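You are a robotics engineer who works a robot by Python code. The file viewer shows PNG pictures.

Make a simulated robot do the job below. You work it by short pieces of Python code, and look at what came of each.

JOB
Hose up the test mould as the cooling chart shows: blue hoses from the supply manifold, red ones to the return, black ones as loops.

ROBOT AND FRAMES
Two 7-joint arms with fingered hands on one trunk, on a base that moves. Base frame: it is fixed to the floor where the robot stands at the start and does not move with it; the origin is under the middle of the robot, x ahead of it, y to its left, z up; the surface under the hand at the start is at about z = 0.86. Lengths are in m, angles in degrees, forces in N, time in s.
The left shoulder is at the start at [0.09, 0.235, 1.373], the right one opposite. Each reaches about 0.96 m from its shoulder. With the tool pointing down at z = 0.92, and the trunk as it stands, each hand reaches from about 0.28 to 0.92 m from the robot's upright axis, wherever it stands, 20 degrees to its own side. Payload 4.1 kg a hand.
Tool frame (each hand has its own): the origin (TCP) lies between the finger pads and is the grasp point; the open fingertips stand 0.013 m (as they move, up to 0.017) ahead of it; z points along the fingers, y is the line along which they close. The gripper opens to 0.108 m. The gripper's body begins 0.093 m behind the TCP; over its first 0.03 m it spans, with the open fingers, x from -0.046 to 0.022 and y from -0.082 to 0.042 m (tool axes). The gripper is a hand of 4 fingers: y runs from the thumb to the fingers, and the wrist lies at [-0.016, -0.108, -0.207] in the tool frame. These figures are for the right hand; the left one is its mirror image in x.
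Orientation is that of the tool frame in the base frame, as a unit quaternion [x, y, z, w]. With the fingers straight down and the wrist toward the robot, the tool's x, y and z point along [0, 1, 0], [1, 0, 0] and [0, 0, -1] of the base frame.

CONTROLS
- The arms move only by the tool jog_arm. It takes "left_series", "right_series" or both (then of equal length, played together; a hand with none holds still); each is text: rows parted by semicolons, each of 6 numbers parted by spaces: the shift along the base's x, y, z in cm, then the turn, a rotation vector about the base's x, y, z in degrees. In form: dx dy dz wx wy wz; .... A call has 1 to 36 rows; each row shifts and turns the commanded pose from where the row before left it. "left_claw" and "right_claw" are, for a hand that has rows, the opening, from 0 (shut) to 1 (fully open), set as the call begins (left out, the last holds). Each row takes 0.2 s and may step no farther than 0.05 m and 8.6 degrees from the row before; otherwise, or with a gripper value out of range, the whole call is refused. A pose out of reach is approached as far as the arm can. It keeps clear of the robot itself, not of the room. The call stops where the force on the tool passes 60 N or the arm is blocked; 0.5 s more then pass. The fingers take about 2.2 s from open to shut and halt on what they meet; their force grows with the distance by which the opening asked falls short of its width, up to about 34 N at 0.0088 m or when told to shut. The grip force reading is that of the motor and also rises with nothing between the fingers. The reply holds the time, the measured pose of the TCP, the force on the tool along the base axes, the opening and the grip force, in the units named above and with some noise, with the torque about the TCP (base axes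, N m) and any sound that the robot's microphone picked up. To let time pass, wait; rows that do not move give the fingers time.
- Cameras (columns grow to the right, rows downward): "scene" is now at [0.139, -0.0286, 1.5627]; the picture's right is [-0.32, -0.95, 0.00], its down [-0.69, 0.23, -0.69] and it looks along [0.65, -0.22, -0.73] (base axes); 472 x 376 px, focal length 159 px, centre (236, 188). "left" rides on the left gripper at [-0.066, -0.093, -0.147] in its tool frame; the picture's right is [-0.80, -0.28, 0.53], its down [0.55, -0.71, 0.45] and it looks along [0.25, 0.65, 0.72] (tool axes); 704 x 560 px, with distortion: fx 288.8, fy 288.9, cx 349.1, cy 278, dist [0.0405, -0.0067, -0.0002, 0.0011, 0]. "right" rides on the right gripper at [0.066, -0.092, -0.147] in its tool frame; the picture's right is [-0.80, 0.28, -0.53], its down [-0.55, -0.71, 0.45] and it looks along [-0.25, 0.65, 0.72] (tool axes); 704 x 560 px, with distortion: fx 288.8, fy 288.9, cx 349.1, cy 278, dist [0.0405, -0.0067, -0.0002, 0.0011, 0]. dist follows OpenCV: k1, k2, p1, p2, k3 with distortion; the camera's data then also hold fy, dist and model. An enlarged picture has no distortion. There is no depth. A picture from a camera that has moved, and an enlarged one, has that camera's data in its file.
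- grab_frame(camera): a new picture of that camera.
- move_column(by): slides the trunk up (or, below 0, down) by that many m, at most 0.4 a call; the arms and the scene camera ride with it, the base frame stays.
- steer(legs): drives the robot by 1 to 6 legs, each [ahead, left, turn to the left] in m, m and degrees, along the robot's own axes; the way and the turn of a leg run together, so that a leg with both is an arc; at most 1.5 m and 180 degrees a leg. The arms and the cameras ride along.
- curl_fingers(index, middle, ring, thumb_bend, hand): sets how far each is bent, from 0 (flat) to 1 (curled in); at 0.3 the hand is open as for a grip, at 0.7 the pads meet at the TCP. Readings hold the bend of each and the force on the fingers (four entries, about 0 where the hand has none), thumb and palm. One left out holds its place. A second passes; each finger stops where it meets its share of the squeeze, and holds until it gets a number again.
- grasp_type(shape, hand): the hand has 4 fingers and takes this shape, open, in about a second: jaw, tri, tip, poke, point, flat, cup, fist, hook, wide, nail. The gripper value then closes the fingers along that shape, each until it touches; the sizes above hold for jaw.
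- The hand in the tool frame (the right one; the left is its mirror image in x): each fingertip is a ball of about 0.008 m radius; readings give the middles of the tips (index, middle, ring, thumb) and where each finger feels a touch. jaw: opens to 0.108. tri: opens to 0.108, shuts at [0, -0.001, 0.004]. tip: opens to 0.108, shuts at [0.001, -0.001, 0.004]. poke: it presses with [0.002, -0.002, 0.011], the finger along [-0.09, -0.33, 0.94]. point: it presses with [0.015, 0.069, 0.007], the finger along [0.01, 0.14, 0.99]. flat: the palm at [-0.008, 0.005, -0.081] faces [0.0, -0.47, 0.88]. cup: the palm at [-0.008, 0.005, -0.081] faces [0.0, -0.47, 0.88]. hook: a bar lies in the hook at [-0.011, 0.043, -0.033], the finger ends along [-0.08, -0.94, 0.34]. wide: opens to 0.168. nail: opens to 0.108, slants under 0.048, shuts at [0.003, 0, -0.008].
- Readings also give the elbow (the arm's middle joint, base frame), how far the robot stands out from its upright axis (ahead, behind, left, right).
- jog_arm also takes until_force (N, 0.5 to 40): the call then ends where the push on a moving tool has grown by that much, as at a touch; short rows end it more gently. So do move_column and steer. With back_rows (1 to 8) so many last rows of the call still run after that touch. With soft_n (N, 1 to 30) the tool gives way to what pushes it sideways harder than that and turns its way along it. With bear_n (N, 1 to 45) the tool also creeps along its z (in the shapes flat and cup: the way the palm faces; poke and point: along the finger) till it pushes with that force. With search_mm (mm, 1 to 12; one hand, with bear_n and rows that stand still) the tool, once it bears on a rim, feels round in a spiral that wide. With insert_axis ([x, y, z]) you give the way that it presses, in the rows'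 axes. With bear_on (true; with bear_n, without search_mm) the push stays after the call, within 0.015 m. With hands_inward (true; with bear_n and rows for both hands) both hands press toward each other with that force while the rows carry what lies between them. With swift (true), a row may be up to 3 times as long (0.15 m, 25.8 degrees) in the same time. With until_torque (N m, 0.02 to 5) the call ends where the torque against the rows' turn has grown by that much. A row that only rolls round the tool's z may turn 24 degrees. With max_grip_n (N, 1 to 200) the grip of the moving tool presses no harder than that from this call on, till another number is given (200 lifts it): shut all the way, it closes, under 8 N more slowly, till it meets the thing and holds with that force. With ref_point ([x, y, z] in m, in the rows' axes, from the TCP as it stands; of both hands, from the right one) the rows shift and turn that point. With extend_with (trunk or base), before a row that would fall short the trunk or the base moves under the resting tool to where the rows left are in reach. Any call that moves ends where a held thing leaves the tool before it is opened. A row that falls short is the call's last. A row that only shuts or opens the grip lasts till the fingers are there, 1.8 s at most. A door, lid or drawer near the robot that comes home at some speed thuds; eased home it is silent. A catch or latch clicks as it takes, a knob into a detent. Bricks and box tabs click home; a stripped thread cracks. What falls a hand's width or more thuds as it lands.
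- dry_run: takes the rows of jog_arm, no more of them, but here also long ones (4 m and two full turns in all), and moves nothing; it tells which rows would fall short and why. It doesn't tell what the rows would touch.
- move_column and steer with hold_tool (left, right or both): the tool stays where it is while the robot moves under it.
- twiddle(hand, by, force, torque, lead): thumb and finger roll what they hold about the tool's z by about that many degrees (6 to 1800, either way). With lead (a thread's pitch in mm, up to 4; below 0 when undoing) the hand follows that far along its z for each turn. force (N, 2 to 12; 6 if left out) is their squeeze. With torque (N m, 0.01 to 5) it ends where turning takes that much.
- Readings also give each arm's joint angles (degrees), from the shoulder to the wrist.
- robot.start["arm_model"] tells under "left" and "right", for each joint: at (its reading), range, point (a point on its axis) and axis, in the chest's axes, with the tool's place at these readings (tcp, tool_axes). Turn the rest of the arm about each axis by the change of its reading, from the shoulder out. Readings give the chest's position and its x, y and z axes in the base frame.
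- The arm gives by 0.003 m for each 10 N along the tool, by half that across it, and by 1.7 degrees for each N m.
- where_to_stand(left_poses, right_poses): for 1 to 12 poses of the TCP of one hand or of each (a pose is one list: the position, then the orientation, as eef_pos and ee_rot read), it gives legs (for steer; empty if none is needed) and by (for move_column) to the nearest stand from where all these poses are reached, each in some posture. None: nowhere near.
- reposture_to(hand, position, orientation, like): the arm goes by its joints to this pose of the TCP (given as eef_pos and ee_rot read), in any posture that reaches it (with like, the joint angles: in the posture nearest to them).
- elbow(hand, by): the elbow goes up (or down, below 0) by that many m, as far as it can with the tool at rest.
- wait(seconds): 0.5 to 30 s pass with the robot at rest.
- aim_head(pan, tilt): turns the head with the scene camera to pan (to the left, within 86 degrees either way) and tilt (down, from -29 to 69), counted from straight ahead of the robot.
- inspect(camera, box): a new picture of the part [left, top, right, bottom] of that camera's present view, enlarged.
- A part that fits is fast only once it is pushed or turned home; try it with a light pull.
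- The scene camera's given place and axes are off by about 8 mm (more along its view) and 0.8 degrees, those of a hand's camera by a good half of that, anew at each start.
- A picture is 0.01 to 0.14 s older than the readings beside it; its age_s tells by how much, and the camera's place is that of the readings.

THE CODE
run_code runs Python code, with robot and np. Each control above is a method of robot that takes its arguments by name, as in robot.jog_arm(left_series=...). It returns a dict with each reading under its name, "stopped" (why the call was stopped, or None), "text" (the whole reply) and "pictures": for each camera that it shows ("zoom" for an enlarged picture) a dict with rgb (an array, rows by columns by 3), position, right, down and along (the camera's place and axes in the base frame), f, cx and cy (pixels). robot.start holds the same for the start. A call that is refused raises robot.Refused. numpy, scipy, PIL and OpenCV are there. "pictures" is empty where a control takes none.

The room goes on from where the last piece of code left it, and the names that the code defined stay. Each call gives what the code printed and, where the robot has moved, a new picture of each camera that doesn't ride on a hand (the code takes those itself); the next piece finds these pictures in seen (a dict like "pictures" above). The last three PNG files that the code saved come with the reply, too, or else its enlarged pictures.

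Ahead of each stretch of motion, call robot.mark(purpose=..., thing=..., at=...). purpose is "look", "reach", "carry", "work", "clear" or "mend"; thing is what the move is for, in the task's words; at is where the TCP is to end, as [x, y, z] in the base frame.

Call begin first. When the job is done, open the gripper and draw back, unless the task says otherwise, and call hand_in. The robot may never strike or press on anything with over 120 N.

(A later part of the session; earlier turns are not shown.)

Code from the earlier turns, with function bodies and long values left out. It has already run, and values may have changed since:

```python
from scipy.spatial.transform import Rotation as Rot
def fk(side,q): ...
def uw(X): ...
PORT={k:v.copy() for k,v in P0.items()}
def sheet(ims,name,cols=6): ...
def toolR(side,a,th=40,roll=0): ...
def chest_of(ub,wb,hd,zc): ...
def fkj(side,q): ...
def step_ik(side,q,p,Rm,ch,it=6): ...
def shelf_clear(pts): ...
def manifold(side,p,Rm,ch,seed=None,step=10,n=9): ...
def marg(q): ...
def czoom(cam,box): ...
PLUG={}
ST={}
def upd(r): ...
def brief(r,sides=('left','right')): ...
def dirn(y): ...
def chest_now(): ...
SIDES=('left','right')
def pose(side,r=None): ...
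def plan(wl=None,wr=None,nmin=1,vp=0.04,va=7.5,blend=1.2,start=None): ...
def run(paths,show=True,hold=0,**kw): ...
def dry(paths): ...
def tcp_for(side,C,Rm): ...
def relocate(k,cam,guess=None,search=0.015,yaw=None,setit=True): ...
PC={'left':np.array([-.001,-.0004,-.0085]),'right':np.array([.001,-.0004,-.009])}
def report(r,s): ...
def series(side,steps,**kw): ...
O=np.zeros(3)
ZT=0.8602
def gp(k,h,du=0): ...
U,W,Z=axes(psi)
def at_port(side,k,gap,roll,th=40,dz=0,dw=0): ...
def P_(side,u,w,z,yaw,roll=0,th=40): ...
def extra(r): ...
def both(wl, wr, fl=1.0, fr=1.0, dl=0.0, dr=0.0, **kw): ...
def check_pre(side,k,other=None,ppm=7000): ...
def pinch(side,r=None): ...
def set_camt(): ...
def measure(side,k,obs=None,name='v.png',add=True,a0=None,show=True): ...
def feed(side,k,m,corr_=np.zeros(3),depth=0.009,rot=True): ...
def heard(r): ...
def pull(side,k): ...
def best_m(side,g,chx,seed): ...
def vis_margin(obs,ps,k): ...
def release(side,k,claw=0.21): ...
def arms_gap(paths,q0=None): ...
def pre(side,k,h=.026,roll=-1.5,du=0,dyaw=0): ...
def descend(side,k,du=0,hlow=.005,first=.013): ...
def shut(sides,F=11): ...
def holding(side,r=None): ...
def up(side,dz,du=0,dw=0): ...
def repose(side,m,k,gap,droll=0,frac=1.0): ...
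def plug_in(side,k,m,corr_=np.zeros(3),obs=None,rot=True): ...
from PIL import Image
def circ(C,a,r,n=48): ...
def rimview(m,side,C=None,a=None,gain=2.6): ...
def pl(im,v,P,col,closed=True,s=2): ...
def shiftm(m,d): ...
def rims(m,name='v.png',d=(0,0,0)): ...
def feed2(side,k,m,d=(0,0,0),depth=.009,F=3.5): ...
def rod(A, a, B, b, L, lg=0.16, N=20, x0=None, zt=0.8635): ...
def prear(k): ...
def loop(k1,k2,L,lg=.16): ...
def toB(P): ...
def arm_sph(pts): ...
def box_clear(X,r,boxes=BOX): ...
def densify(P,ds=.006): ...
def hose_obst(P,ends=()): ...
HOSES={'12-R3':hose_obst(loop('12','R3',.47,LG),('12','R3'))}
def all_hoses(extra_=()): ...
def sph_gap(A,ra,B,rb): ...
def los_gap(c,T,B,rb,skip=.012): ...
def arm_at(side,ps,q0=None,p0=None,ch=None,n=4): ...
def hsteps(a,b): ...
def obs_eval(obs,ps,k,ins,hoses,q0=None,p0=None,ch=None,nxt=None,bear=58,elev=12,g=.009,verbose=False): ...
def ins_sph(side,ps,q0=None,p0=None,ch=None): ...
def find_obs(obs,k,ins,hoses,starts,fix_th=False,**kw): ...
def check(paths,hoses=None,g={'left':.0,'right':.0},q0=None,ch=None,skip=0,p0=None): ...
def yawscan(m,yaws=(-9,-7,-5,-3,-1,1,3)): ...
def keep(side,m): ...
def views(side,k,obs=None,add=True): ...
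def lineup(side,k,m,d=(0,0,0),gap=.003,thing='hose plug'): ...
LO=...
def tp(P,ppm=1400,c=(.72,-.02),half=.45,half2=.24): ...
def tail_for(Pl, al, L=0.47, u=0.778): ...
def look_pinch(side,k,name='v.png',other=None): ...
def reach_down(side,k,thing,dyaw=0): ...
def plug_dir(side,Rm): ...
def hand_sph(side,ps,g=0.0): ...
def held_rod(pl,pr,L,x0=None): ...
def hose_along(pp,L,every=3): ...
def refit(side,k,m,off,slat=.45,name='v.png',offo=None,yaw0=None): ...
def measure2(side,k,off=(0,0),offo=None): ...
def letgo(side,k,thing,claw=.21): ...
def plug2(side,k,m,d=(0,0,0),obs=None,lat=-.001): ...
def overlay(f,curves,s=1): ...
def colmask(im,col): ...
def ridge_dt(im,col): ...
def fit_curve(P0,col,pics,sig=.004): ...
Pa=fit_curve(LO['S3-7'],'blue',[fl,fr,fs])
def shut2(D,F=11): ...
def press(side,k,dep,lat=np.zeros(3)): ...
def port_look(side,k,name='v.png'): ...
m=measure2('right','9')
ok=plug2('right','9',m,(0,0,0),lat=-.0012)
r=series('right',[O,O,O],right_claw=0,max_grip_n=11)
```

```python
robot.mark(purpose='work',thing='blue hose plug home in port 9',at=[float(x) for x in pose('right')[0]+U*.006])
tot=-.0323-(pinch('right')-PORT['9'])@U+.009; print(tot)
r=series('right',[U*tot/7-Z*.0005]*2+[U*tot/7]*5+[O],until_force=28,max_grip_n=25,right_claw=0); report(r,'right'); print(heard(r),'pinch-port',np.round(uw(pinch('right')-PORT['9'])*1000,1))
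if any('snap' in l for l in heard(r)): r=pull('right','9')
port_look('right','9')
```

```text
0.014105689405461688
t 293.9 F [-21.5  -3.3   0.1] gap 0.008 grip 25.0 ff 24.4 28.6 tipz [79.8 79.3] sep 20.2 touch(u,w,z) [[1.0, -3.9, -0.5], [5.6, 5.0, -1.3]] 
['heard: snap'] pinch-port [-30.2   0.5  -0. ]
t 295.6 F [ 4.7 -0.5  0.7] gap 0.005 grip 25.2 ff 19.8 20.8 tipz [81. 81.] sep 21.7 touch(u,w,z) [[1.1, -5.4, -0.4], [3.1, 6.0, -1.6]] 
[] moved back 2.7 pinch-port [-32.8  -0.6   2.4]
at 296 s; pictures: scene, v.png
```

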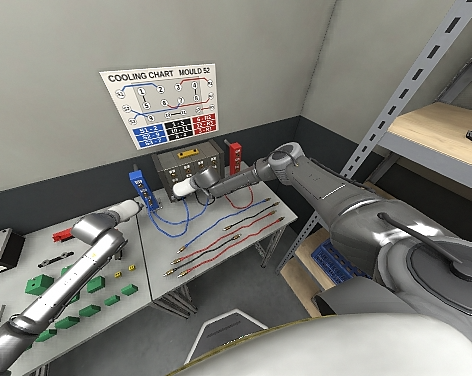

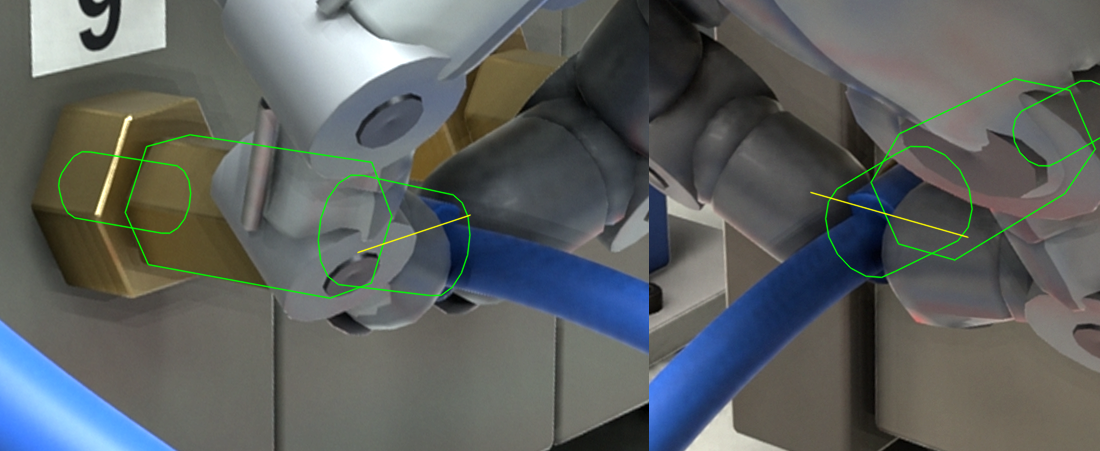

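```python
HOSES['S2-9']=hose_obst(LO['S2-9'],('S2','9'))
def postures(side,ps,ch=None,seed=None):
    M=manifold(side,*ps,ch or chest_now(),seed=seed,n=14); return M
for k in ('R2','R1','8','4'):
    for roll in (0,15,30,45):
        M=postures('right',at_port('right',k,-.015,roll),seed=np.array([40,25,-40,80,60,-50,-70.]))
        s=' | '.join('%d:%.0f'%(q[1],shelf_clear(pts)*1000) for q,pts in M if q[1]>5 and marg(q)>8)
        best=[ (np.round(q).astype(int).tolist(),np.round(pts[3],2).tolist()) for q,pts in M if 11<q[1]<17][:2]
        print(k,roll,s,'\n     ',best)
print(ST['chest position'],[ (k,v) for k,v in ST.items() if 'stand' in k])
```

```text
R2 0 52:-25 | 52:-29 | 52:-33 | 52:-35 | 51:-35 | 50:-34 | 49:-31 | 47:-26 | 45:-18 | 42:-9 | 39:3 | 36:17 | 32:32 | 29:48 | 25:61 | 22:75 | 18:90 | 15:104 | 12:117 | 10:130 | 8:140 | 6:149 
      [([45, 16, 20, 62, 51, -88, -119], [0.47, -0.24, 1.13]), ([46, 13, 26, 62, 46, -91, -122], [0.48, -0.22, 1.13])]
R2 15 54:-27 | 54:-33 | 54:-37 | 54:-40 | 54:-42 | 53:-41 | 51:-38 | 49:-33 | 46:-25 | 44:-15 | 40:-2 | 37:14 | 33:31 | 29:50 | 25:70 | 21:89 | 17:106 | 13:122 | 10:137 | 7:152 
      [([42, 14, 12, 71, 40, -86, -117], [0.46, -0.22, 1.11])]
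R2 30 52:-15 | 53:-24 | 54:-30 | 54:-35 | 53:-37 | 52:-37 | 51:-35 | 49:-30 | 47:-23 | 44:-12 | 40:1 | 37:16 | 33:34 | 29:54 | 25:76 | 20:99 | 16:122 | 12:142 | 8:159 | 5:175 
      [([39, 17, -2, 76, 33, -82, -112], [0.44, -0.23, 1.1]), ([40, 13, 4, 75, 28, -84, -116], [0.45, -0.21, 1.1])]
R2 45 49:3 | 50:-7 | 51:-15 | 51:-20 | 51:-24 | 50:-25 | 49:-23 | 47:-19 | 45:-13 | 42:-3 | 39:9 | 36:24 | 32:42 | 28:62 | 24:84 | 19:108 | 15:132 | 11:156 | 7:180 
      [([38, 16, -10, 77, 19, -80, -110], [0.44, -0.22, 1.09]), ([38, 11, -4, 76, 15, -81, -115], [0.44, -0.2, 1.09])]
R1 0 57:-41 | 57:-45 | 57:-48 | 56:-50 | 55:-50 | 54:-49 | 52:-46 | 50:-40 | 48:-32 | 45:-22 | 41:-10 | 38:5 | 34:22 | 30:40 | 27:57 | 23:73 | 19:88 | 16:104 | 13:119 | 10:133 | 7:144 | 5:154 
      [([46, 16, 20, 69, 51, -94, -113], [0.48, -0.24, 1.14]), ([48, 13, 26, 68, 46, -96, -116], [0.49, -0.22, 1.14])]
R1 15 58:-39 | 58:-45 | 58:-49 | 58:-52 | 57:-53 | 56:-53 | 54:-50 | 52:-44 | 49:-36 | 46:-25 | 42:-12 | 39:4 | 35:22 | 31:42 | 26:63 | 22:85 | 18:105 | 14:122 | 11:138 | 7:154 | 5:167 
      [([44, 15, 12, 75, 40, -92, -113], [0.47, -0.23, 1.12]), ([46, 11, 18, 74, 35, -95, -117], [0.48, -0.21, 1.13])]
R1 30 56:-27 | 57:-35 | 58:-41 | 57:-46 | 57:-48 | 55:-48 | 54:-45 | 52:-40 | 49:-33 | 46:-22 | 42:-9 | 39:7 | 34:26 | 30:47 | 26:69 | 21:92 | 17:116 | 13:140 | 9:159 | 5:176 
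      [([43, 13, 5, 79, 28, -91, -114], [0.46, -0.21, 1.11])]
R1 45 53:-10 | 54:-19 | 55:-26 | 55:-32 | 54:-35 | 53:-35 | 52:-34 | 50:-30 | 47:-23 | 45:-13 | 41:0 | 37:16 | 33:35 | 29:56 | 25:78 | 20:102 | 16:127 | 12:152 | 7:177 
      [([41, 16, -8, 82, 20, -87, -110], [0.45, -0.23, 1.11]), ([41, 12, -2, 81, 15, -89, -114], [0.46, -0.2, 1.1])]
8 0 48:0 | 49:-5 | 49:-10 | 49:-14 | 49:-17 | 49:-19 | 47:-18 | 46:-15 | 44:-8 | 41:1 | 38:13 | 35:28 | 31:45 | 27:65 | 23:87 | 18:111 | 14:135 | 10:160 | 6:181 
      [([36, 15, -5, 81, 56, -76, -97], [0.43, -0.22, 1.08])]
8 15 46:23 | 47:16 | 48:7 | 48:-1 | 48:-7 | 48:-10 | 47:-10 | 46:-8 | 44:-3 | 41:5 | 38:16 | 35:30 | 31:47 | 27:67 | 23:90 | 19:114 | 14:139 | 10:165 | 5:192 
      [([37, 15, -13, 84, 43, -77, -94], [0.43, -0.22, 1.09])]
8 30 42:56 | 43:46 | 44:35 | 45:25 | 45:17 | 45:11 | 44:8 | 43:8 | 42:11 | 40:17 | 37:27 | 34:40 | 31:55 | 27:74 | 23:96 | 18:120 | 14:145 | 9:171 | 5:198 
      [([38, 14, -21, 85, 30, -79, -91], [0.44, -0.21, 1.09])]
8 45 34:114 | 36:99 | 38:83 | 39:69 | 40:57 | 40:47 | 40:40 | 40:36 | 39:35 | 37:38 | 35:45 | 32:55 | 29:69 | 26:86 | 22:105 | 18:127 | 14:151 | 9:177 | 5:203 
      [([40, 14, -30, 83, 18, -81, -88], [0.45, -0.2, 1.09])]
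4 0 52:-13 | 53:-18 | 53:-23 | 53:-27 | 53:-30 | 52:-31 | 50:-30 | 49:-26 | 46:-19 | 43:-9 | 40:4 | 36:19 | 32:38 | 28:59 | 23:83 | 19:108 | 14:133 | 10:159 | 6:184 
      [([39, 15, -3, 86, 55, -81, -92], [0.44, -0.22, 1.1])]
4 15 49:17 | 50:5 | 51:-6 | 52:-14 | 52:-19 | 51:-21 | 50:-21 | 48:-18 | 46:-13 | 43:-4 | 40:8 | 36:23 | 33:41 | 28:62 | 24:85 | 19:110 | 15:137 | 10:164 | 5:191 
      [([40, 15, -11, 88, 43, -83, -90], [0.45, -0.22, 1.1])]
4 30 45:47 | 46:35 | 47:23 | 48:13 | 48:5 | 48:-0 | 47:-3 | 46:-2 | 44:2 | 42:8 | 39:18 | 36:32 | 32:48 | 28:68 | 24:90 | 19:115 | 15:141 | 10:168 | 5:195 
      [([41, 15, -19, 89, 31, -86, -89], [0.46, -0.21, 1.1])]
4 45 38:102 | 40:85 | 41:70 | 42:56 | 43:44 | 44:35 | 43:29 | 43:25 | 41:25 | 39:29 | 37:36 | 34:46 | 31:61 | 27:78 | 23:98 | 19:121 | 15:145 | 10:171 | 6:198 
      [([43, 15, -28, 88, 21, -88, -88], [0.46, -0.21, 1.11])]
[0.1842, 0.1147, 1.3624] [('stands out', [0.746, 0.289, 0.556, 0.4])]
at 296 s; pictures: none, as the robot has not moved
```

```python
BACK=.0218
def show_man(side,ps,ch=None,seed=None,tag=''):
    M=manifold(side,*ps,ch or chest_now(),seed=np.array([20,10,-55,90,-30,-90,40.]) if seed is None else seed,n=12)
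    M=[(q,p) for q,p in M if q[1]>-3]
    print(tag,'none' if not M else '')
    for q,pts in M[::max(1,len(M)//4)]: print('    ',np.round(q).astype(int),np.round(pts[3],2),'marg %.0f'%marg(q),'shelf %.3f'%shelf_clear(pts) if side=='right' else '')
for k in ('H9L','H8L','H7L','H4L'): show_man('left',pre('left',k,h=.009),tag=k)
for k in ('H9R','H8R','H7R','H6R','H4R'): show_man('right',pre('right',k,h=.009),tag=k)
print(uw(np.array(ST['chest position'])),[np.round(arm_at(s,pose(s))[2][1],3) for s in SIDES])
```

```text
H9L 
     [   2   -1  -60   93  -52 -110   46] [0.3  0.32 0.98] marg 5 
H8L 
     [   6    7  -61   98  -44 -112   48] [0.33 0.37 0.98] marg 3 
     [   3    4  -56   97  -49 -107   44] [0.31 0.36 0.98] marg 8 
     [  -1    1  -52   96  -54 -103   40] [0.28 0.34 0.98] marg 12 
     [ -4  -3 -48  96 -59 -98  37] [0.26 0.32 0.98] marg 17 
H7L 
     [  13    5  -62   92  -39 -112   50] [0.37 0.34 0.99] marg 3 
     [   9    2  -57   91  -44 -108   46] [0.35 0.33 0.99] marg 7 
     [   6   -1  -53   90  -50 -104   42] [0.32 0.32 0.98] marg 11 
H4L none
H9R 
     [ 27  63 -88 114 -17 -80  73] [ 0.26 -0.44  1.2 ] marg 30 shelf -0.085
     [  8  55 -61 113 -22 -75  54] [ 0.19 -0.41  1.13] marg 31 shelf -0.055
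     [ -6  39 -37 111 -27 -68  31] [ 0.12 -0.33  1.06] marg 33 shelf 0.027
     [-13  18 -18 110 -30 -59   6] [ 0.1 -0.2  1. ] marg 34 shelf 0.153
H8R 
     [  51   29 -111  113    5 -111   90] [ 0.46 -0.28  1.15] marg 4 shelf 0.076
     [  38   29  -96  110   -9 -110   73] [ 0.4  -0.29  1.09] marg 5 shelf 0.069
     [  24   26  -81  108  -22 -106   57] [ 0.32 -0.27  1.04] marg 9 shelf 0.088
     [ 11  20 -66 105 -35 -97  42] [ 0.26 -0.22  1.  ] marg 18 shelf 0.134
     [  0  10 -52 103 -47 -86  28] [ 0.19 -0.15  0.98] marg 29 shelf 0.206
H7R 
     [ 37  59 -93 110 -10 -80  75] [ 0.32 -0.43  1.2 ] marg 34 shelf -0.075
     [ 18  52 -66 108 -17 -77  55] [ 0.25 -0.4   1.13] marg 36 shelf -0.048
     [  3  38 -41 106 -24 -72  33] [ 0.19 -0.33  1.05] marg 38 shelf 0.026
     [ -5  18 -21 104 -30 -63   9] [ 0.16 -0.21  0.99] marg 40 shelf 0.145
H6R 
     [ 37  61 -88 102  -8 -70  72] [ 0.31 -0.44  1.21] marg 42 shelf -0.083
     [ 19  54 -60 101 -13 -68  52] [ 0.25 -0.41  1.14] marg 43 shelf -0.055
     [  6  39 -36  99 -19 -64  29] [ 0.2  -0.34  1.06] marg 45 shelf 0.018
     [  1  18 -14  97 -24 -58   4] [ 0.2  -0.22  1.  ] marg 41 shelf 0.131
     [  2  -2   6  97 -27 -51 -23] [ 0.23 -0.1   0.98] marg 21 shelf 0.144
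H4R 
     [ 47  54 -96  97   1 -73  76] [ 0.38 -0.41  1.22] marg 42 shelf -0.055
     [ 29  49 -68  94  -7 -73  56] [ 0.32 -0.39  1.14] marg 42 shelf -0.036
     [ 16  36 -43  92 -17 -70  35] [ 0.27 -0.33  1.06] marg 45 shelf 0.027
     [  9  18 -20  89 -28 -63  13] [ 0.25 -0.22  1.  ] marg 41 shelf 0.131
     [  9  -2   3  88 -36 -53 -10] [ 0.27 -0.11  0.99] marg 21 shelf 0.191
[0.1649 0.1411 1.3624] [array([0.281, 0.363, 1.363]), array([ 0.204, -0.105,  1.377])]
at 296 s; pictures: none, as the robot has not moved
```

```python
def pk(side,k,th=40,dyaw=0): return tcp_for(side,gp(k,.009),toolR(side,dirn(PLUG[k][1]+dyaw),th,-1.5))
TASKS={'H9L':('left',pk('left','H9L')),'H4L':('left',pk('left','H4L',dyaw=-4)),'H7L':('left',pk('left','H7L')),'H6L25':('left',pk('left','H6L',25,-5)),
 'H9R':('right',pk('right','H9R')),'H8R':('right',pk('right','H8R')),'H6R':('right',pk('right','H6R')),
 'L8':('left',at_port('left','8',-.025,0)),'LS1':('left',at_port('left','S1',-.025,0)),'R2':('right',at_port('right','R2',-.025,8)),'R1':('right',at_port('right','R1',-.025,8))}
SEED={'pick':np.array([15,12,-55,90,-30,-90,40.]),'port':np.array([35,18,-20,80,40,-70,-70.])}
def best_post(name,ch,j2=12):
    side,ps=TASKS[name]; pc=ch[1].T@(ps[0]-ch[0]); Rc=ch[1].T@ps[1]; q=SEED['pick' if name[0]=='H' else 'port'].copy()
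    for it in range(25):
        P,Rr,pts,J=fkj(side,q); e=np.r_[pc-P,Rot.from_matrix(Rc@Rr.T).as_rotvec(),np.radians(j2-q[1])*.1]; J7=np.vstack([J,np.eye(7)[1]*.1])
        dq=np.degrees(J7.T@np.linalg.solve(J7@J7.T+1e-4*np.eye(7),e)); q=q+dq*min(1,20/np.abs(dq).max())
        if np.abs(dq).max()<.05: break
    P,Rr,pts,J=fkj(side,q); pts=uw(ch[0]+pts@ch[1].T)
    return q,np.linalg.norm(P-pc),pts
def stand_row(u,w,hd,z):
    ch=chest_of(u,w,hd,z); o=[]
    for n in TASKS:
        q,e,pts=best_post(n,ch); s='%s %d'%(n,115-abs(q[5])) if n[0]=='H' else '%s e%d'%(n,q[3])
        if e>.002: s=n+' X'
        if TASKS[n][0]=='right' and shelf_clear(pts)<.05: s+='(s%.0f)'%(shelf_clear(pts)*1000)
        o.append(s)
    print((u,w,hd,z),' | '.join(o))
for st in [(.165,.141,-11,1.362),(.165,.141,-11,1.46),(.165,.141,-11,1.26),(.165,.141,0,1.362),(.165,.08,-11,1.362),(.165,.08,0,1.362),(.12,.08,0,1.362),(.12,.141,-11,1.362),(.165,.04,0,1.362),(.165,.04,0,1.44),(.165,.0,0,1.362),(.165,.04,8,1.362),(.165,.08,-4,1.44)]: stand_row(*st)
```

```text
(0.165, 0.141, -11, 1.362) H9L -16 | H4L -6 | H7L -6 | H6L25 X | H9R 58 | H8R 26 | H6R 59 | L8 e61 | LS1 e106 | R2 e63 | R1 e68
(0.165, 0.141, -11, 1.46) H9L -3 | H4L X | H7L 3 | H6L25 X | H9R 72 | H8R 36 | H6R 74 | L8 X | LS1 e97 | R2 e45 | R1 e56
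(0.165, 0.141, -11, 1.26) H9L -31 | H4L -23 | H7L -19 | H6L25 X | H9R 41 | H8R 11 | H6R 43 | L8 e72 | LS1 e111 | R2 e71 | R1 e73
(0.165, 0.141, 0, 1.362) H9L X | H4L X | H7L -5 | H6L25 X | H9R 60 | H8R 28 | H6R 60 | L8 X | LS1 e96 | R2 e73 | R1 e77
(0.165, 0.08, -11, 1.362) H9L -2 | H4L -8 | H7L 4 | H6L25 X | H9R 53 | H8R 14 | H6R 54 | L8 e73 | LS1 e107 | R2 e72 | R1 e77
(0.165, 0.08, 0, 1.362) H9L -8 | H4L -2 | H7L 0 | H6L25 X | H9R 54 | H8R 17 | H6R 54 | L8 X | LS1 e98 | R2 e82 | R1 e87
(0.12, 0.08, 0, 1.362) H9L -4 | H4L 3 | H7L 4 | H6L25 X | H9R 52 | H8R 17 | H6R 54 | L8 X | LS1 e87 | R2 e69 | R1 e74
(0.12, 0.141, -11, 1.362) H9L -10 | H4L -2 | H7L -1 | H6L25 X | H9R 56 | H8R 25 | H6R 59 | L8 X | LS1 e96 | R2 e41 | R1 e50
(0.165, 0.04, 0, 1.362) H9L 2 | H4L -5 | H7L 8 | H6L25 X | H9R 50 | H8R 9 | H6R 51 | L8 e66 | LS1 e98 | R2 e86 | R1 e91
(0.165, 0.04, 0, 1.44) H9L 11 | H4L 6 | H7L 16 | H6L25 X | H9R 59 | H8R 17 | H6R 61 | L8 X | LS1 e91 | R2 e78 | R1 e84
(0.165, 0.0, 0, 1.362) H9L 12 | H4L 0 | H7L 16 | H6L25 X | H9R 45 | H8R 0 | H6R 46(s46) | L8 e73 | LS1 e97 | R2 e89 | R1 e94
(0.165, 0.04, 8, 1.362) H9L -1 | H4L X | H7L 5 | H6L25 X | H9R 51 | H8R 11 | H6R 51 | L8 X | LS1 e91 | R2 e92 | R1 e96
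(0.165, 0.08, -4, 1.44) H9L 2 | H4L 4 | H7L 10 | H6L25 X | H9R 64 | H8R 24 | H6R 65 | L8 X | LS1 e94 | R2 e69 | R1 e76
at 296 s; pictures: none, as the robot has not moved
```

```python
def mm(side,ps,ch,j2min=-1,seed=None):
    best=None
    for sd in ([20,5,-55,90,-30,-90,40.],[35,5,-50,60,-20,-90,40.],[45,20,-60,70,20,-50,-20.]) if seed is None else [seed]:
        M=[(marg(q),q,p) for q,p in manifold(side,*ps,ch,seed=np.array(sd),n=12) if q[1]>=j2min and (side=='left' or shelf_clear(p)>.04)]
        if M: best=max(M,key=lambda t:t[0]); break
    return best
for st in [(.165,.141,-11,1.362),(.165,.141,-11,1.41),(.165,.07,-11,1.38),(.15,.02,-8,1.40),(.15,-.01,-5,1.40)]:
    ch=chest_of(*st); o=[]
    for n,(s,ps) in {'H9L':('left',pk('left','H9L',30)),'H7L':('left',pk('left','H7L',30)),'H8L':('left',pk('left','H8L',30)),'H4L':('left',pk('left','H4L',30,-4)),'H6L30':('left',pk('left','H6L',30,-4)),'H6L20':('left',pk('left','H6L',20,-4)),'H8R':('right',pk('right','H8R',35)),'L8':('left',at_port('left','8',-.025,0,th=30))}.items():
        b=mm(s,ps,ch); o.append('%s %s'%(n,'X' if b is None else '%d(j2 %d j4 %d j6 %d)'%(b[0],b[1][1],b[1][3],b[1][5])))
    print(st,' | '.join(o))
```

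```text
(0.165, 0.141, -11, 1.362) H9L 11(j2 0 j4 99 j6 -103) | H7L 12(j2 2 j4 97 j6 -102) | H8L 18(j2 0 j4 103 j6 -96) | H4L 1(j2 1 j4 85 j6 -113) | H6L30 X | H6L20 X | H8R 30(j2 10 j4 105 j6 -84) | L8 33(j2 10 j4 60 j6 -22)
(0.165, 0.141, -11, 1.41) H9L 14(j2 2 j4 92 j6 -100) | H7L 19(j2 1 j4 89 j6 -95) | H8L 23(j2 0 j4 95 j6 -88) | H4L 7(j2 1 j4 77 j6 -107) | H6L30 X | H6L20 X | H8R 35(j2 12 j4 97 j6 -79) | L8 29(j2 6 j4 52 j6 -19)
(0.165, 0.07, -11, 1.38) H9L 22(j2 0 j4 104 j6 -88) | H7L 24(j2 1 j4 101 j6 -88) | H8L 26(j2 3 j4 107 j6 -85) | H4L 11(j2 2 j4 90 j6 -103) | H6L30 X | H6L20 22(j2 0 j4 87 j6 -88) | H8R 25(j2 6 j4 97 j6 -89) | L8 44(j2 21 j4 71 j6 -22)
(0.15, 0.02, -8, 1.4) H9L 27(j2 4 j4 104 j6 -83) | H7L 29(j2 6 j4 100 j6 -82) | H8L 30(j2 12 j4 106 j6 -84) | H4L 22(j2 0 j4 87 j6 -92) | H6L30 17(j2 0 j4 80 j6 -97) | H6L20 25(j2 2 j4 89 j6 -87) | H8R 23(j2 2 j4 89 j6 -91) | L8 44(j2 21 j4 69 j6 -18)
(0.15, -0.01, -5, 1.4) H9L 29(j2 10 j4 106 j6 -85) | H7L 30(j2 12 j4 102 j6 -84) | H8L 33(j2 13 j4 106 j6 -81) | H4L 24(j2 1 j4 88 j6 -90) | H6L30 19(j2 0 j4 84 j6 -95) | H6L20 27(j2 4 j4 91 j6 -87) | H8R 21(j2 0 j4 87 j6 -93) | L8 44(j2 21 j4 69 j6 -17)
at 296 s; pictures: none, as the robot has not moved
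```

```python
for k in ('H9L','H9R'): v1=relocate(k,'scene',search=.008)
TH={'left':40,'right':40}
def plug_dir(side,Rm): t=np.radians(TH[side]); return Rm@np.array([np.cos(t)*(1 if side=='left' else -1),0,np.sin(t)])
def pre(side,k,h=.026,roll=-1.5,du=0,dyaw=0): return tcp_for(side,gp(k,h,du),toolR(side,dirn(PLUG[k][1]+dyaw),TH[side],roll))
TH={'left':30,'right':35}; HOLD={'left':False,'right':False}
gl=pre('left','H9L',h=.024); gr=pre('right','H9R',h=.024)
wl=[P_('left',.80,.28,1.0,35,0),P_('left',.60,.17,.96,75,-1,32),P_('left',.55,.139,.915,89,-1.5,30),gl]
for mid in ([P_('right',.80,-.02,1.04,-45,0),P_('right',.66,-.16,1.0,-85,0,36)],[P_('right',.80,.03,1.03,-60,0),P_('right',.68,-.08,.98,-95,0,36)],[P_('right',.78,.03,1.03,-70,-10),P_('right',.60,-.10,.95,-100,-10,36)]):
    wr=[up('right',.04,du=-.012)]+mid+[P_('right',.555,-.31,.915,-90,-1.5,35),gr]
    pp=both(wl,wr,vp=.04,va=8); Q=check(pp,g={'left':.009,'right':.009},skip=3)
dry(pp)
```

```text
H9L scene [0.5478 0.1601 0.8674] 90.3911081097637 0.991
H9R scene [ 0.5512 -0.3446  0.8674] -90.19560759769819 0.988
20 rows {'l box': (0.024, 0), 'l tab': (0.028, 20), 'l -err': (-0.0, 20), 'l marg': (10.312, 17), 'r box': (0.013, 0), 'r tab': (0.026, 20), 'r -err': (-0.0, 20), 'r marg': (16.642, 15), 'shelf': (-0.085, 17), 'arms': (0.098, 13), 'l hose': (0.012, 3), 'r hose': (0.045, 3)}
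{'left': [-4, -2, -55, 101, -53, -103, 44], 'right': [42, 68, -105, 118, -13, -77, 86]}
23 rows {'l box': (0.024, 0), 'l tab': (0.028, 23), 'l -err': (-0.0, 23), 'l marg': (10.322, 20), 'r box': (0.013, 0), 'r tab': (0.026, 23), 'r -err': (-0.0, 23), 'r marg': (7.217, 14), 'shelf': (-0.085, 20), 'arms': (0.026, 13), 'l hose': (0.012, 3), 'r hose': (0.04, 3)}
{'left': [-4, -2, -55, 101, -53, -103, 44], 'right': [43, 68, -106, 118, -12, -77, 87]}
24 rows {'l box': (0.024, 0), 'l tab': (0.028, 24), 'l -err': (-0.0, 24), 'l marg': (10.337, 21), 'r box': (0.013, 0), 'r tab': (0.026, 24), 'r -err': (-0.01, 16), 'r marg': (0.0, 16), 'shelf': (-0.085, 22), 'arms': (-0.015, 15), 'l hose': (0.012, 3), 'r hose': (0.04, 3)}
{'left': [-4, -2, -55, 101, -53, -103, 44], 'right': [30, 67, -90, 118, -14, -76, 77]}
['left hand would fall short: row 15, 16 (row 15: the arm would meet the other arm; short by 0.006 m and 1.0 degrees; another posture of the arm reaches the last pose; with extend_with the robot looks for a place from which the rows are in reach)']
at 296 s; pictures: scene, 1481_zoom.png, 1483_zoom.png
```

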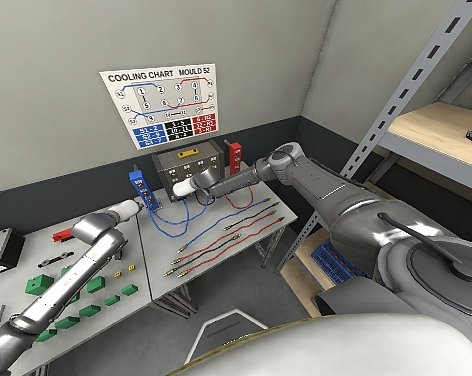

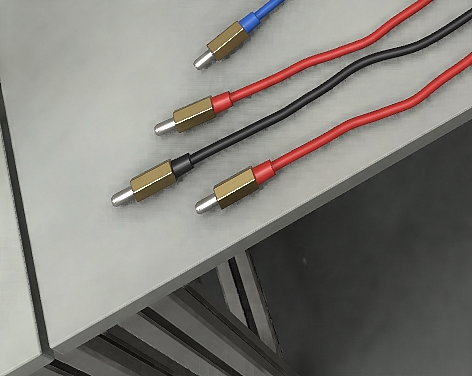

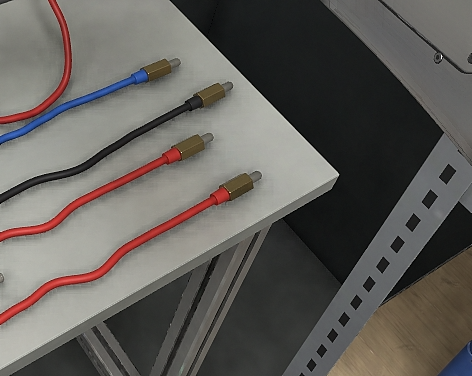

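```python
def post_for(side,ps,j2,seed,ch=None):
    ch=ch or chest_now(); pc=ch[1].T@(ps[0]-ch[0]); Rc=ch[1].T@ps[1]; q=np.array(seed,float)
    for it in range(60):
        P,Rr,pts,J=fkj(side,q); e=np.r_[pc-P,Rot.from_matrix(Rc@Rr.T).as_rotvec(),np.radians(j2-q[1])*.1]; J7=np.vstack([J,np.eye(7)[1]*.1])
        dq=np.degrees(J7.T@np.linalg.solve(J7@J7.T+1e-4*np.eye(7),e)); q=q+dq*min(1,15/np.abs(dq).max())
        if np.abs(dq).max()<.02: break
    assert np.linalg.norm(fk(side,q)[0]-pc)<.001; return q
def jposes(side,q0,q1,n=16,ch=None):
    ch=ch or chest_now(); out=[]
    for t in np.linspace(0,1,n+1):
        q=np.array(q0)*(1-t)+np.array(q1)*t; P,Rr,pts=fk(side,q); out.append(((ch[0]+ch[1]@P,ch[1]@Rr),uw(ch[0]+pts@ch[1].T)))
    return out
def jcheck(side,q0,q1,other=None,hoses=None,g=.009,ch=None,show=True):
    o='left' if side=='right' else 'right'; other=other or ins_sph(o,pose(o)); hoses=hoses or all_hoses(); R=[]; J=jposes(side,q0,q1,ch=ch)
    for ps,pts in J:
        X,r=hand_sph(side,ps,g); Xa,ra=arm_sph(pts); XX=np.vstack([X,Xa]); rr=np.r_[r,ra]
        R.append((box_clear(XX,rr),sph_gap(XX,rr,*hoses),sph_gap(XX,rr,*other),shelf_clear(pts)))
    R=np.array(R); print('q',np.round(q0).astype(int),'->',np.round(q1).astype(int),'box %.3f hose %.3f other %.3f shelf %.3f'%tuple(R.min(0)),R.argmin(0))
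    if show: print('   pinch path',[np.round(uw(ps[0]+ps[1]@PC[side]),3).tolist() for ps,_ in J[::2]])
    return J
def repost(side,ps,q):
    r=upd(robot.reposture_to(hand=side,position=[float(x) for x in ps[0]],orientation=[float(x) for x in Rot.from_matrix(ps[1]).as_quat()],like=[float(x) for x in q])); brief(r,[side]); return r
p_up=up('right',.05,du=-.03); q_up=arm_at('right',p_up)[0]
hov=P_('right',.551,-.321,.935,-90,-1.5,35); qh=post_for('right',hov,18,[-10,18,-18,110,-30,-59,6])
J=jcheck('right',q_up,qh)
pp=plan(wr=[gr],start={'right':hov}); check(pp,q0={'right':qh},g={'left':0,'right':.009})
```

```text
q [  76   35 -106   83   12    0   31] -> [-10  18 -14 123 -19 -71  -3] box 0.043 hose 0.034 other 0.052 shelf 0.072 [0 1 4 4]
   pinch path [[0.85, 0.054, 0.993], [0.819, 0.101, 0.979], [0.8, 0.122, 0.984], [0.793, 0.111, 0.996], [0.788, 0.066, 1.004], [0.774, -0.01, 0.999], [0.736, -0.11, 0.981], [0.664, -0.219, 0.956], [0.551, -0.321, 0.935]]
2 rows {'r box': (0.3, 2), 'r tab': (0.026, 2), 'r -err': (-0.0, 2), 'r marg': (21.299, 0), 'r hose': (0.105, 2), 'shelf': (0.148, 0), 'arms': (0.338, 0)}
{'right': [-12, 16, -14, 115, -23, -62, 0]}
at 296 s; pictures: none, as the robot has not moved
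```

```python
for mid in (P_('right',.74,-.08,1.01,-50,0),P_('right',.70,-.13,1.0,-62,0,38),P_('right',.76,-.06,1.02,-35,0)):
    pp=plan(wr=[up('right',.04,du=-.012),mid]); Q=check(pp,g={'left':0,'right':.009},skip=3); J=jcheck('right',Q['right'],qh)
qp=arm_at('right',pre('right','H9R',h=.009),q0=qh,p0=hov)[0]
oR0=P_('right',.84,-.21,1.03,-5,-5,42); gR2=at_port('right','R2',.008,5,th=35)
pp=plan(wr=[P_('right',.56,-.32,.93,-85,0,35),P_('right',.70,-.27,1.02,-45,0,38),oR0,gR2],start={'right':pre('right','H9R',h=.009)}); q=qp.copy()
for ps in pp['right']: q,e,pts=step_ik('right',q,*ps,chest_now()); print(np.round(q).astype(int),'%.3f'%shelf_clear(pts),end=' ; ')
```

```text
10 rows {'r box': (0.013, 0), 'r tab': (0.088, 0), 'r -err': (-0.0, 10), 'r marg': (26.444, 10), 'shelf': (-0.009, 10), 'arms': (0.108, 1), 'r hose': (0.032, 5)}
{'right': [63, 47, -97, 118, 3, -69, 50]}
q [ 63  47 -97 118   3 -69  50] -> [-10  18 -14 123 -19 -71  -3] box 0.064 hose 0.049 other 0.205 shelf -0.009 [16  0  4  0]
   pinch path [[0.74, -0.08, 1.01], [0.733, -0.041, 1.011], [0.728, -0.023, 1.017], [0.726, -0.028, 1.023], [0.722, -0.056, 1.023], [0.709, -0.105, 1.014], [0.68, -0.17, 0.994], [0.629, -0.245, 0.966], [0.551, -0.321, 0.935]]
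12 rows {'r box': (0.013, 0), 'r tab': (0.088, 0), 'r -err': (-0.0, 12), 'r marg': (21.522, 12), 'shelf': (-0.033, 12), 'arms': (0.108, 1), 'r hose': (0.024, 5)}
{'right': [58, 51, -95, 122, 2, -78, 56]}
q [ 58  51 -95 122   2 -78  56] -> [-10  18 -14 123 -19 -71  -3] box 0.064 hose 0.065 other 0.253 shelf -0.033 [16  3  5  0]
   pinch path [[0.7, -0.13, 1.0], [0.699, -0.089, 1.0], [0.7, -0.067, 1.006], [0.701, -0.066, 1.012], [0.699, -0.086, 1.013], [0.69, -0.126, 1.006], [0.666, -0.183, 0.989], [0.621, -0.251, 0.964], [0.551, -0.321, 0.935]]
8 rows {'r box': (0.013, 0), 'r tab': (0.088, 0), 'r -err': (-0.0, 8), 'r marg': (29.106, 8), 'shelf': (-0.016, 8), 'arms': (0.108, 1), 'r hose': (0.037, 4)}
{'right': [67, 49, -99, 115, 2, -52, 43]}
q [ 67  49 -99 115   2 -52  43] -> [-10  18 -14 123 -19 -71  -3] box 0.064 hose 0.056 other 0.178 shelf -0.016 [16  0  4  0]
   pinch path [[0.76, -0.06, 1.02], [0.751, -0.02, 1.022], [0.747, -0.002, 1.03], [0.744, -0.008, 1.038], [0.74, -0.04, 1.038], [0.726, -0.093, 1.027], [0.695, -0.164, 1.004], [0.638, -0.243, 0.971], [0.551, -0.321, 0.935]]
[-12  16 -14 112 -24 -60   1] 0.165 ; [-12  18 -15 116 -21 -63  -1] 0.153 ; [-10  21 -15 121 -15 -68  -5] 0.131 ; [ -7  24 -16 123 -10 -69  -9] 0.108 ; [ -4  27 -17 124  -4 -69 -12] 0.085 ; [  0  30 -18 124   3 -68 -16] 0.062 ; [  4  34 -19 124  10 -67 -20] 0.040 ; [  8  37 -20 123  17 -65 -24] 0.019 ; [ 11  40 -21 121  25 -62 -29] 0.002 ; [ 15  42 -23 118  33 -57 -35] -0.010 ; [ 19  44 -25 114  42 -53 -42] -0.021 ; [ 24  46 -27 109  52 -49 -51] -0.029 ; [ 29  47 -30 104  64 -46 -62] -0.034 ; [ 34  47 -32  97  76 -46 -74] -0.033 ; [ 38  47 -34  90  85 -49 -85] -0.031 ; [ 41  47 -35  82  89 -54 -92] -0.030 ; [ 44  46 -35  76  91 -57 -97] -0.027 ; [ 45  46 -36  73  91 -59 -99] -0.025 ;
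at 296 s; pictures: none, as the robot has not moved
```

```python
letgo('right','9','blue hose plug',claw=.20)
p_up=up('right',.06,du=-.025,dw=-.02); r=run(plan(wr=[up('right',.03,du=-.008),p_up],vp=.03),show=False)
J=jcheck('right',ST['right_joint angles'],qh)
robot.mark(purpose='reach',thing='red hose, right plug',at=[float(x) for x in pre('right','H9R',h=.009)[0]])
r=repost('right',hov,qh); print(extra(r))
```

```text
t 296.7 F [0.2 0.2 0.1] gap 0.0236 grip 0.1 ff 0.0 0.0 tipz [83.9 81.3] sep 39.9 touch(u,w,z) [None, None] 
q [  77   37 -106   84   12    2   31] -> [-10  18 -14 123 -19 -71  -3] box 0.043 hose 0.040 other 0.063 shelf 0.061 [ 0 11  4  3]
   pinch path [[0.851, 0.035, 1.006], [0.821, 0.085, 0.99], [0.802, 0.109, 0.992], [0.793, 0.102, 1.003], [0.788, 0.06, 1.01], [0.774, -0.014, 1.005], [0.737, -0.112, 0.986], [0.664, -0.22, 0.959], [0.55, -0.321, 0.935]]
t 302.2 stopped None []
  right uwz [ 0.5526 -0.3277  0.9286] F [-0.8 -0.1  0.2] gap 0.0234 grip 0.0 q [-10  18 -14 123 -20 -71  -3] elb [ 0.117 -0.208  0.996]
[]
at 302 s; pictures: scene
```

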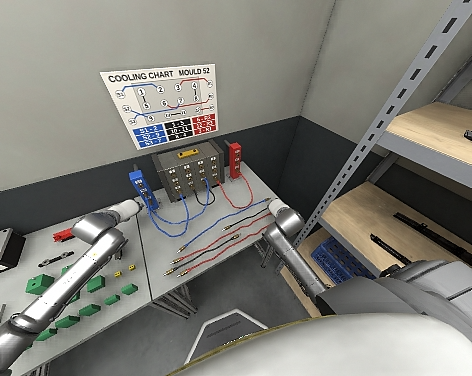

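```python
fs=czoom('scene',[130,150,290,277]); Image.fromarray(overlay(fs,[LO['S2-9'],Pa],2)).save('s.png')
v1=relocate('H9R','right',search=.008,setit=False)
wl=[P_('left',.83,.29,1.0,32,0),P_('left',.62,.18,.965,72,-1,32),P_('left',.55,.139,.915,89,-1.5,30),gl]
pp=both(wl,[gr],fr=.4,dr=.6,vp=.04,va=8); Q=check(pp,g={'left':.008,'right':.009},skip=0); dry(pp)
```

```text
H9R right [ 0.5507 -0.3441  0.8674] -89.79228335761728 0.992
13 rows {'l box': (0.025, 0), 'l tab': (0.028, 13), 'l -err': (-0.0, 13), 'l marg': (10.091, 11), 'l hose': (0.013, 4), 'r box': (0.299, 0), 'r tab': (0.026, 13), 'r -err': (-0.0, 13), 'r marg': (21.948, 8), 'r hose': (0.105, 13), 'shelf': (0.15, 8), 'arms': (0.146, 13)}
{'left': [-3, -2, -55, 101, -52, -103, 44], 'right': [-12, 16, -14, 114, -22, -62, 0]}
['every row is in reach']
at 302 s; pictures: scene, s.png
```

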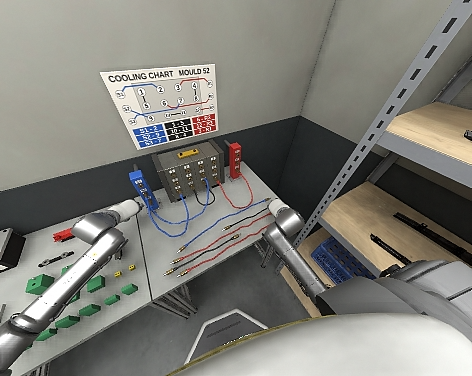

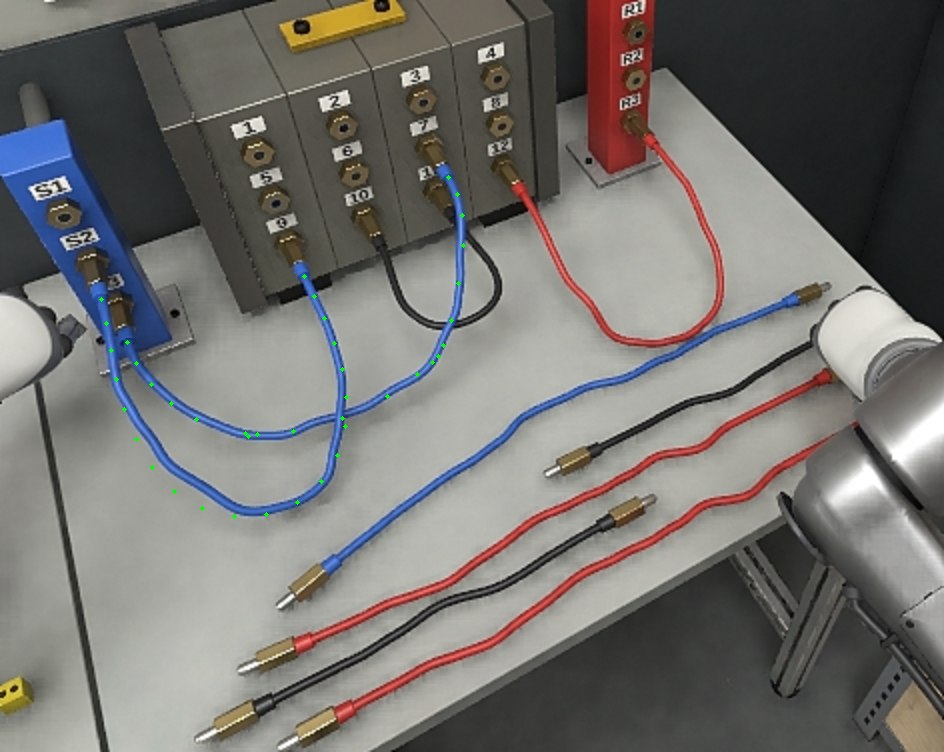

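```python
def back_of(k): s='left' if k[-1]=='L' else 'right'; return .0215-(40-TH[s])*.0001
def gp(k,h,du=0):
    X=PLUG[k][0]-dirn(PLUG[k][1])*back_of(k)+U*du; X[2]=ZT+h; return X
def touching(s): 
    T=ST.get(s+'_touch') or [None]*4; return T[0] is not None or T[3] is not None or ST.get(s+'_mean force',ST[s+'_force'])[2]>1.3
def descend2(K,first=.013,hlow=.005):
    ser={}
    for s,k in K.items():
        d=gp(k,0)-pinch(s); h=-d[2]; d[2]=0; steps=[(d-Z*(h-first))/2]*2+[-Z*(first-hlow)/4]*4
        ser[s+'_series']='; '.join('%.3f %.3f %.3f 0 0 0'%tuple(100*x) for x in steps)
    r=upd(robot.jog_arm(**ser,until_force=2.5)); print(r['stopped'])
    for s in K:
        report(r,s)
    for s in K:
        if not touching(s) and ('(%s hand)'%s) not in (r['stopped'] or ''): r2=series(s,[-Z*.0015]*3,until_force=2.5); report(r2,s)
gl=pre('left','H9L',h=.022); gr=pre('right','H9R',h=.022); wl[-1]=gl
pp=both(wl,[gr],fr=.4,dr=.6,vp=.04,va=8)
robot.mark(purpose='reach',thing='red hose, both plugs',at=[float(x) for x in pre('left','H9L',h=.009)[0]])
r=run(pp,left_claw=.18,right_claw=.20,max_grip_n=11,hold=1)
ims=check_pre('left','H9L')+check_pre('right','H9R'); sheet(ims,'v.png',2)
```

```text
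t 305.8 stopped None ["left joints allow a turn about the tool's z of: [300.0, -20.0]", "right joints allow a turn about the tool's z of: [40.0, -280.0]"]
  left uwz [0.5474 0.1444 0.8755] F [ 0.6  1.  -0.7] gap 0.0192 grip 0.1 q [  -4   -1  -55  102  -52 -103   44] elb [0.258 0.329 0.978]
  right uwz [ 0.5501 -0.3298  0.8748] F [ 0.1 -0.1  1.3] gap 0.0234 grip 0.1 q [-12  16 -14 115 -22 -62   0] elb [ 0.105 -0.194  0.992]
H9L left None None 0
[-1.1076 -0.0921 21.8099]
H9R right [ 0.5549 -0.338   0.8674] -68.95288676387925 -0.097
[-1.6708 -1.1823 20.9358]
at 306 s; pictures: scene, v.png
```

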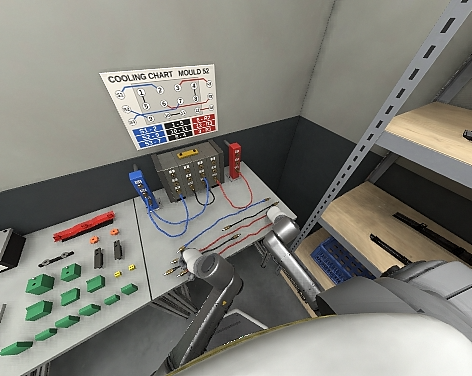

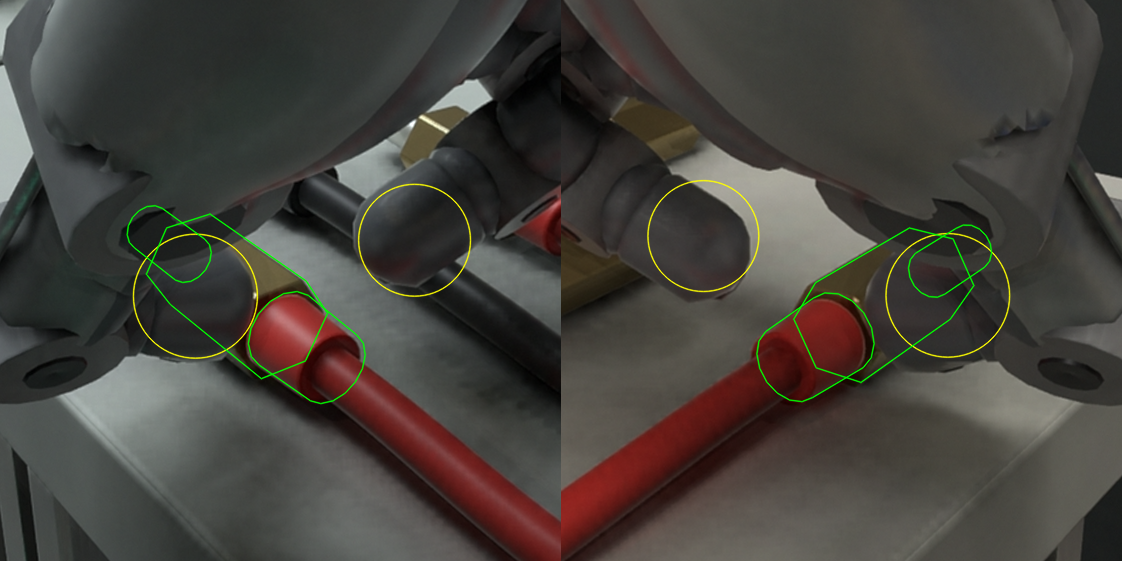

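```python
descend2({'left':'H9L','right':'H9R'})
VS=look_pinch('left','H9L','a.png'); VS=look_pinch('right','H9R','v.png')
```

```text
stopped in row 5 (left hand): the force on the tool changed by as much as was asked; the commanded pose now lies on the row's line, as far along as the tool got
t 307.4 F [-0.2  0.5 -0.5] gap 0.0192 grip 0.1 ff 0.0 0.0 tipz [ 8.4 10.9] sep 36.0 touch(u,w,z) [None, None] stopped in row 5 (left hand): the force on the tool changed by as much as was asked; the commanded pose now lies on the row's line, as far along as the tool got
t 307.4 F [-0.6 -0.3 -0.8] gap 0.023 grip 0.1 ff 0.5 0.1 tipz [ 9.6 10.1] sep 39.9 touch(u,w,z) [[-3.4, -2.1, -8.4], None] stopped in row 5 (left hand): the force on the tool changed by as much as was asked; the commanded pose now lies on the row's line, as far along as the tool got
tips mid vs aim: along 1.4 left -0.7 up 9.4
tips mid vs aim: along -0.8 left 2.6 up 9.6
at 307 s; pictures: scene, a.png, v.png
```

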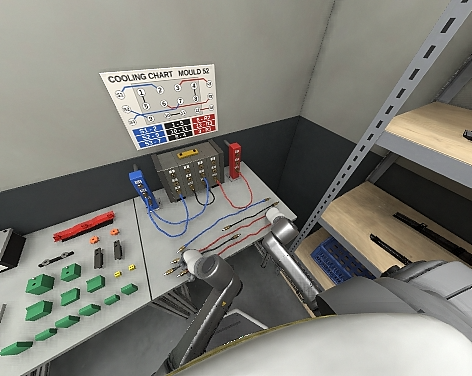

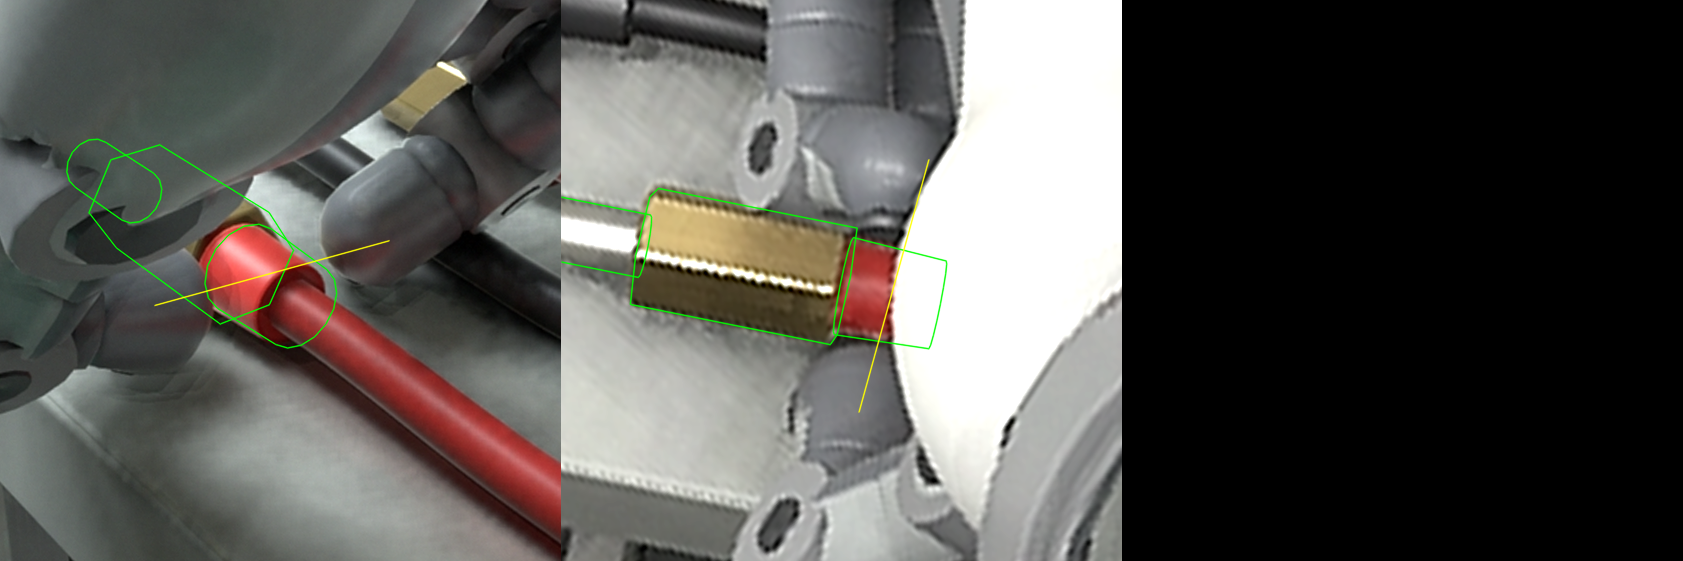

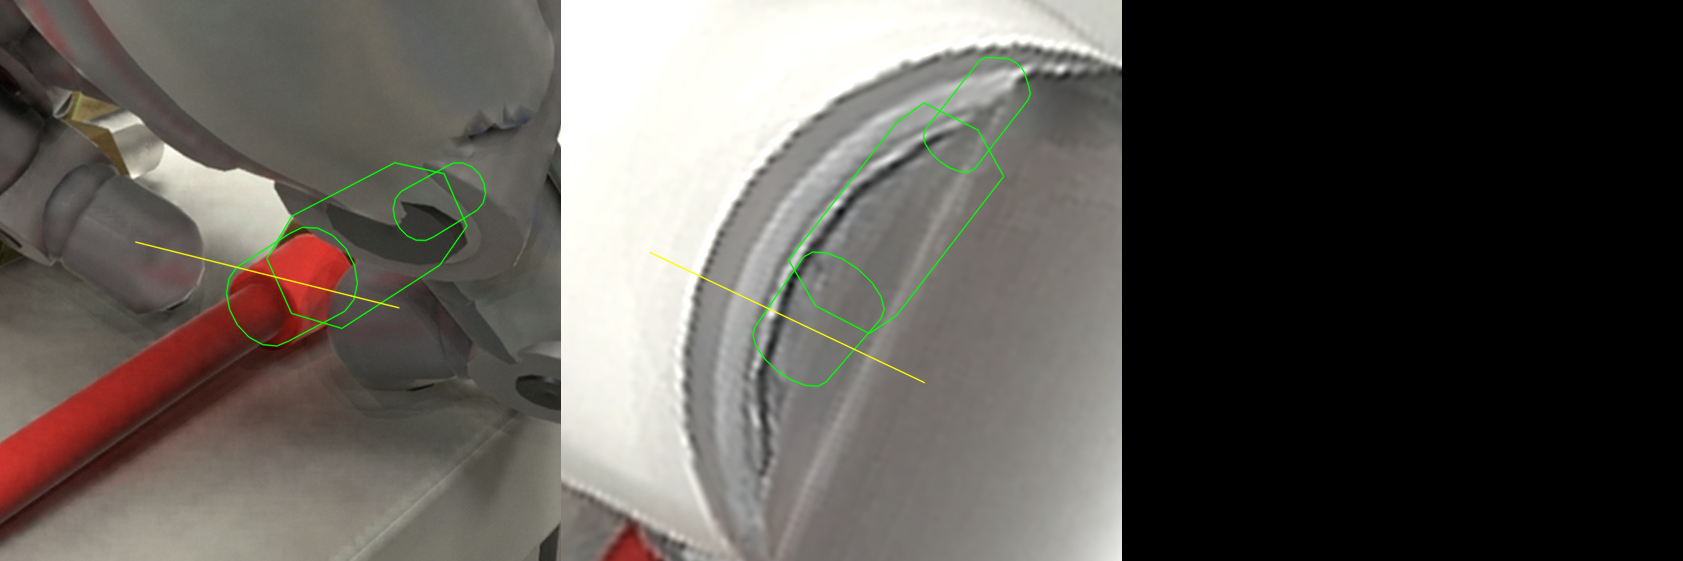

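```python
r=shut2({'left':('H9L',-1.8,.5),'right':('H9R',.3,-2.0)})
a_=look_pinch('left','H9L','a.png'); VS=look_pinch('right','H9R','v.png')
```

```text
t 308.7 F [ 0.4 -0.   1.7] gap 0.0067 grip 5.5 ff 6.2 6.6 tipz [8.8 9.2] sep 21.2 touch(u,w,z) [[-4.3, 1.1, -2.1], [6.6, 2.4, -1.7]] 
holding True
t 308.7 F [ 0.2 -0.2  0.8] gap 0.0085 grip 8.1 ff 5.3 5.5 tipz [ 9.6 10. ] sep 21.9 touch(u,w,z) [[-5.0, -1.2, -1.5], [7.5, -2.7, -1.4]] 
holding True
tips mid vs aim: along -1.4 left 1.2 up 8.8
tips mid vs aim: along -1.1 left -3.2 up 9.6
at 309 s; pictures: scene, a.png, v.png
```

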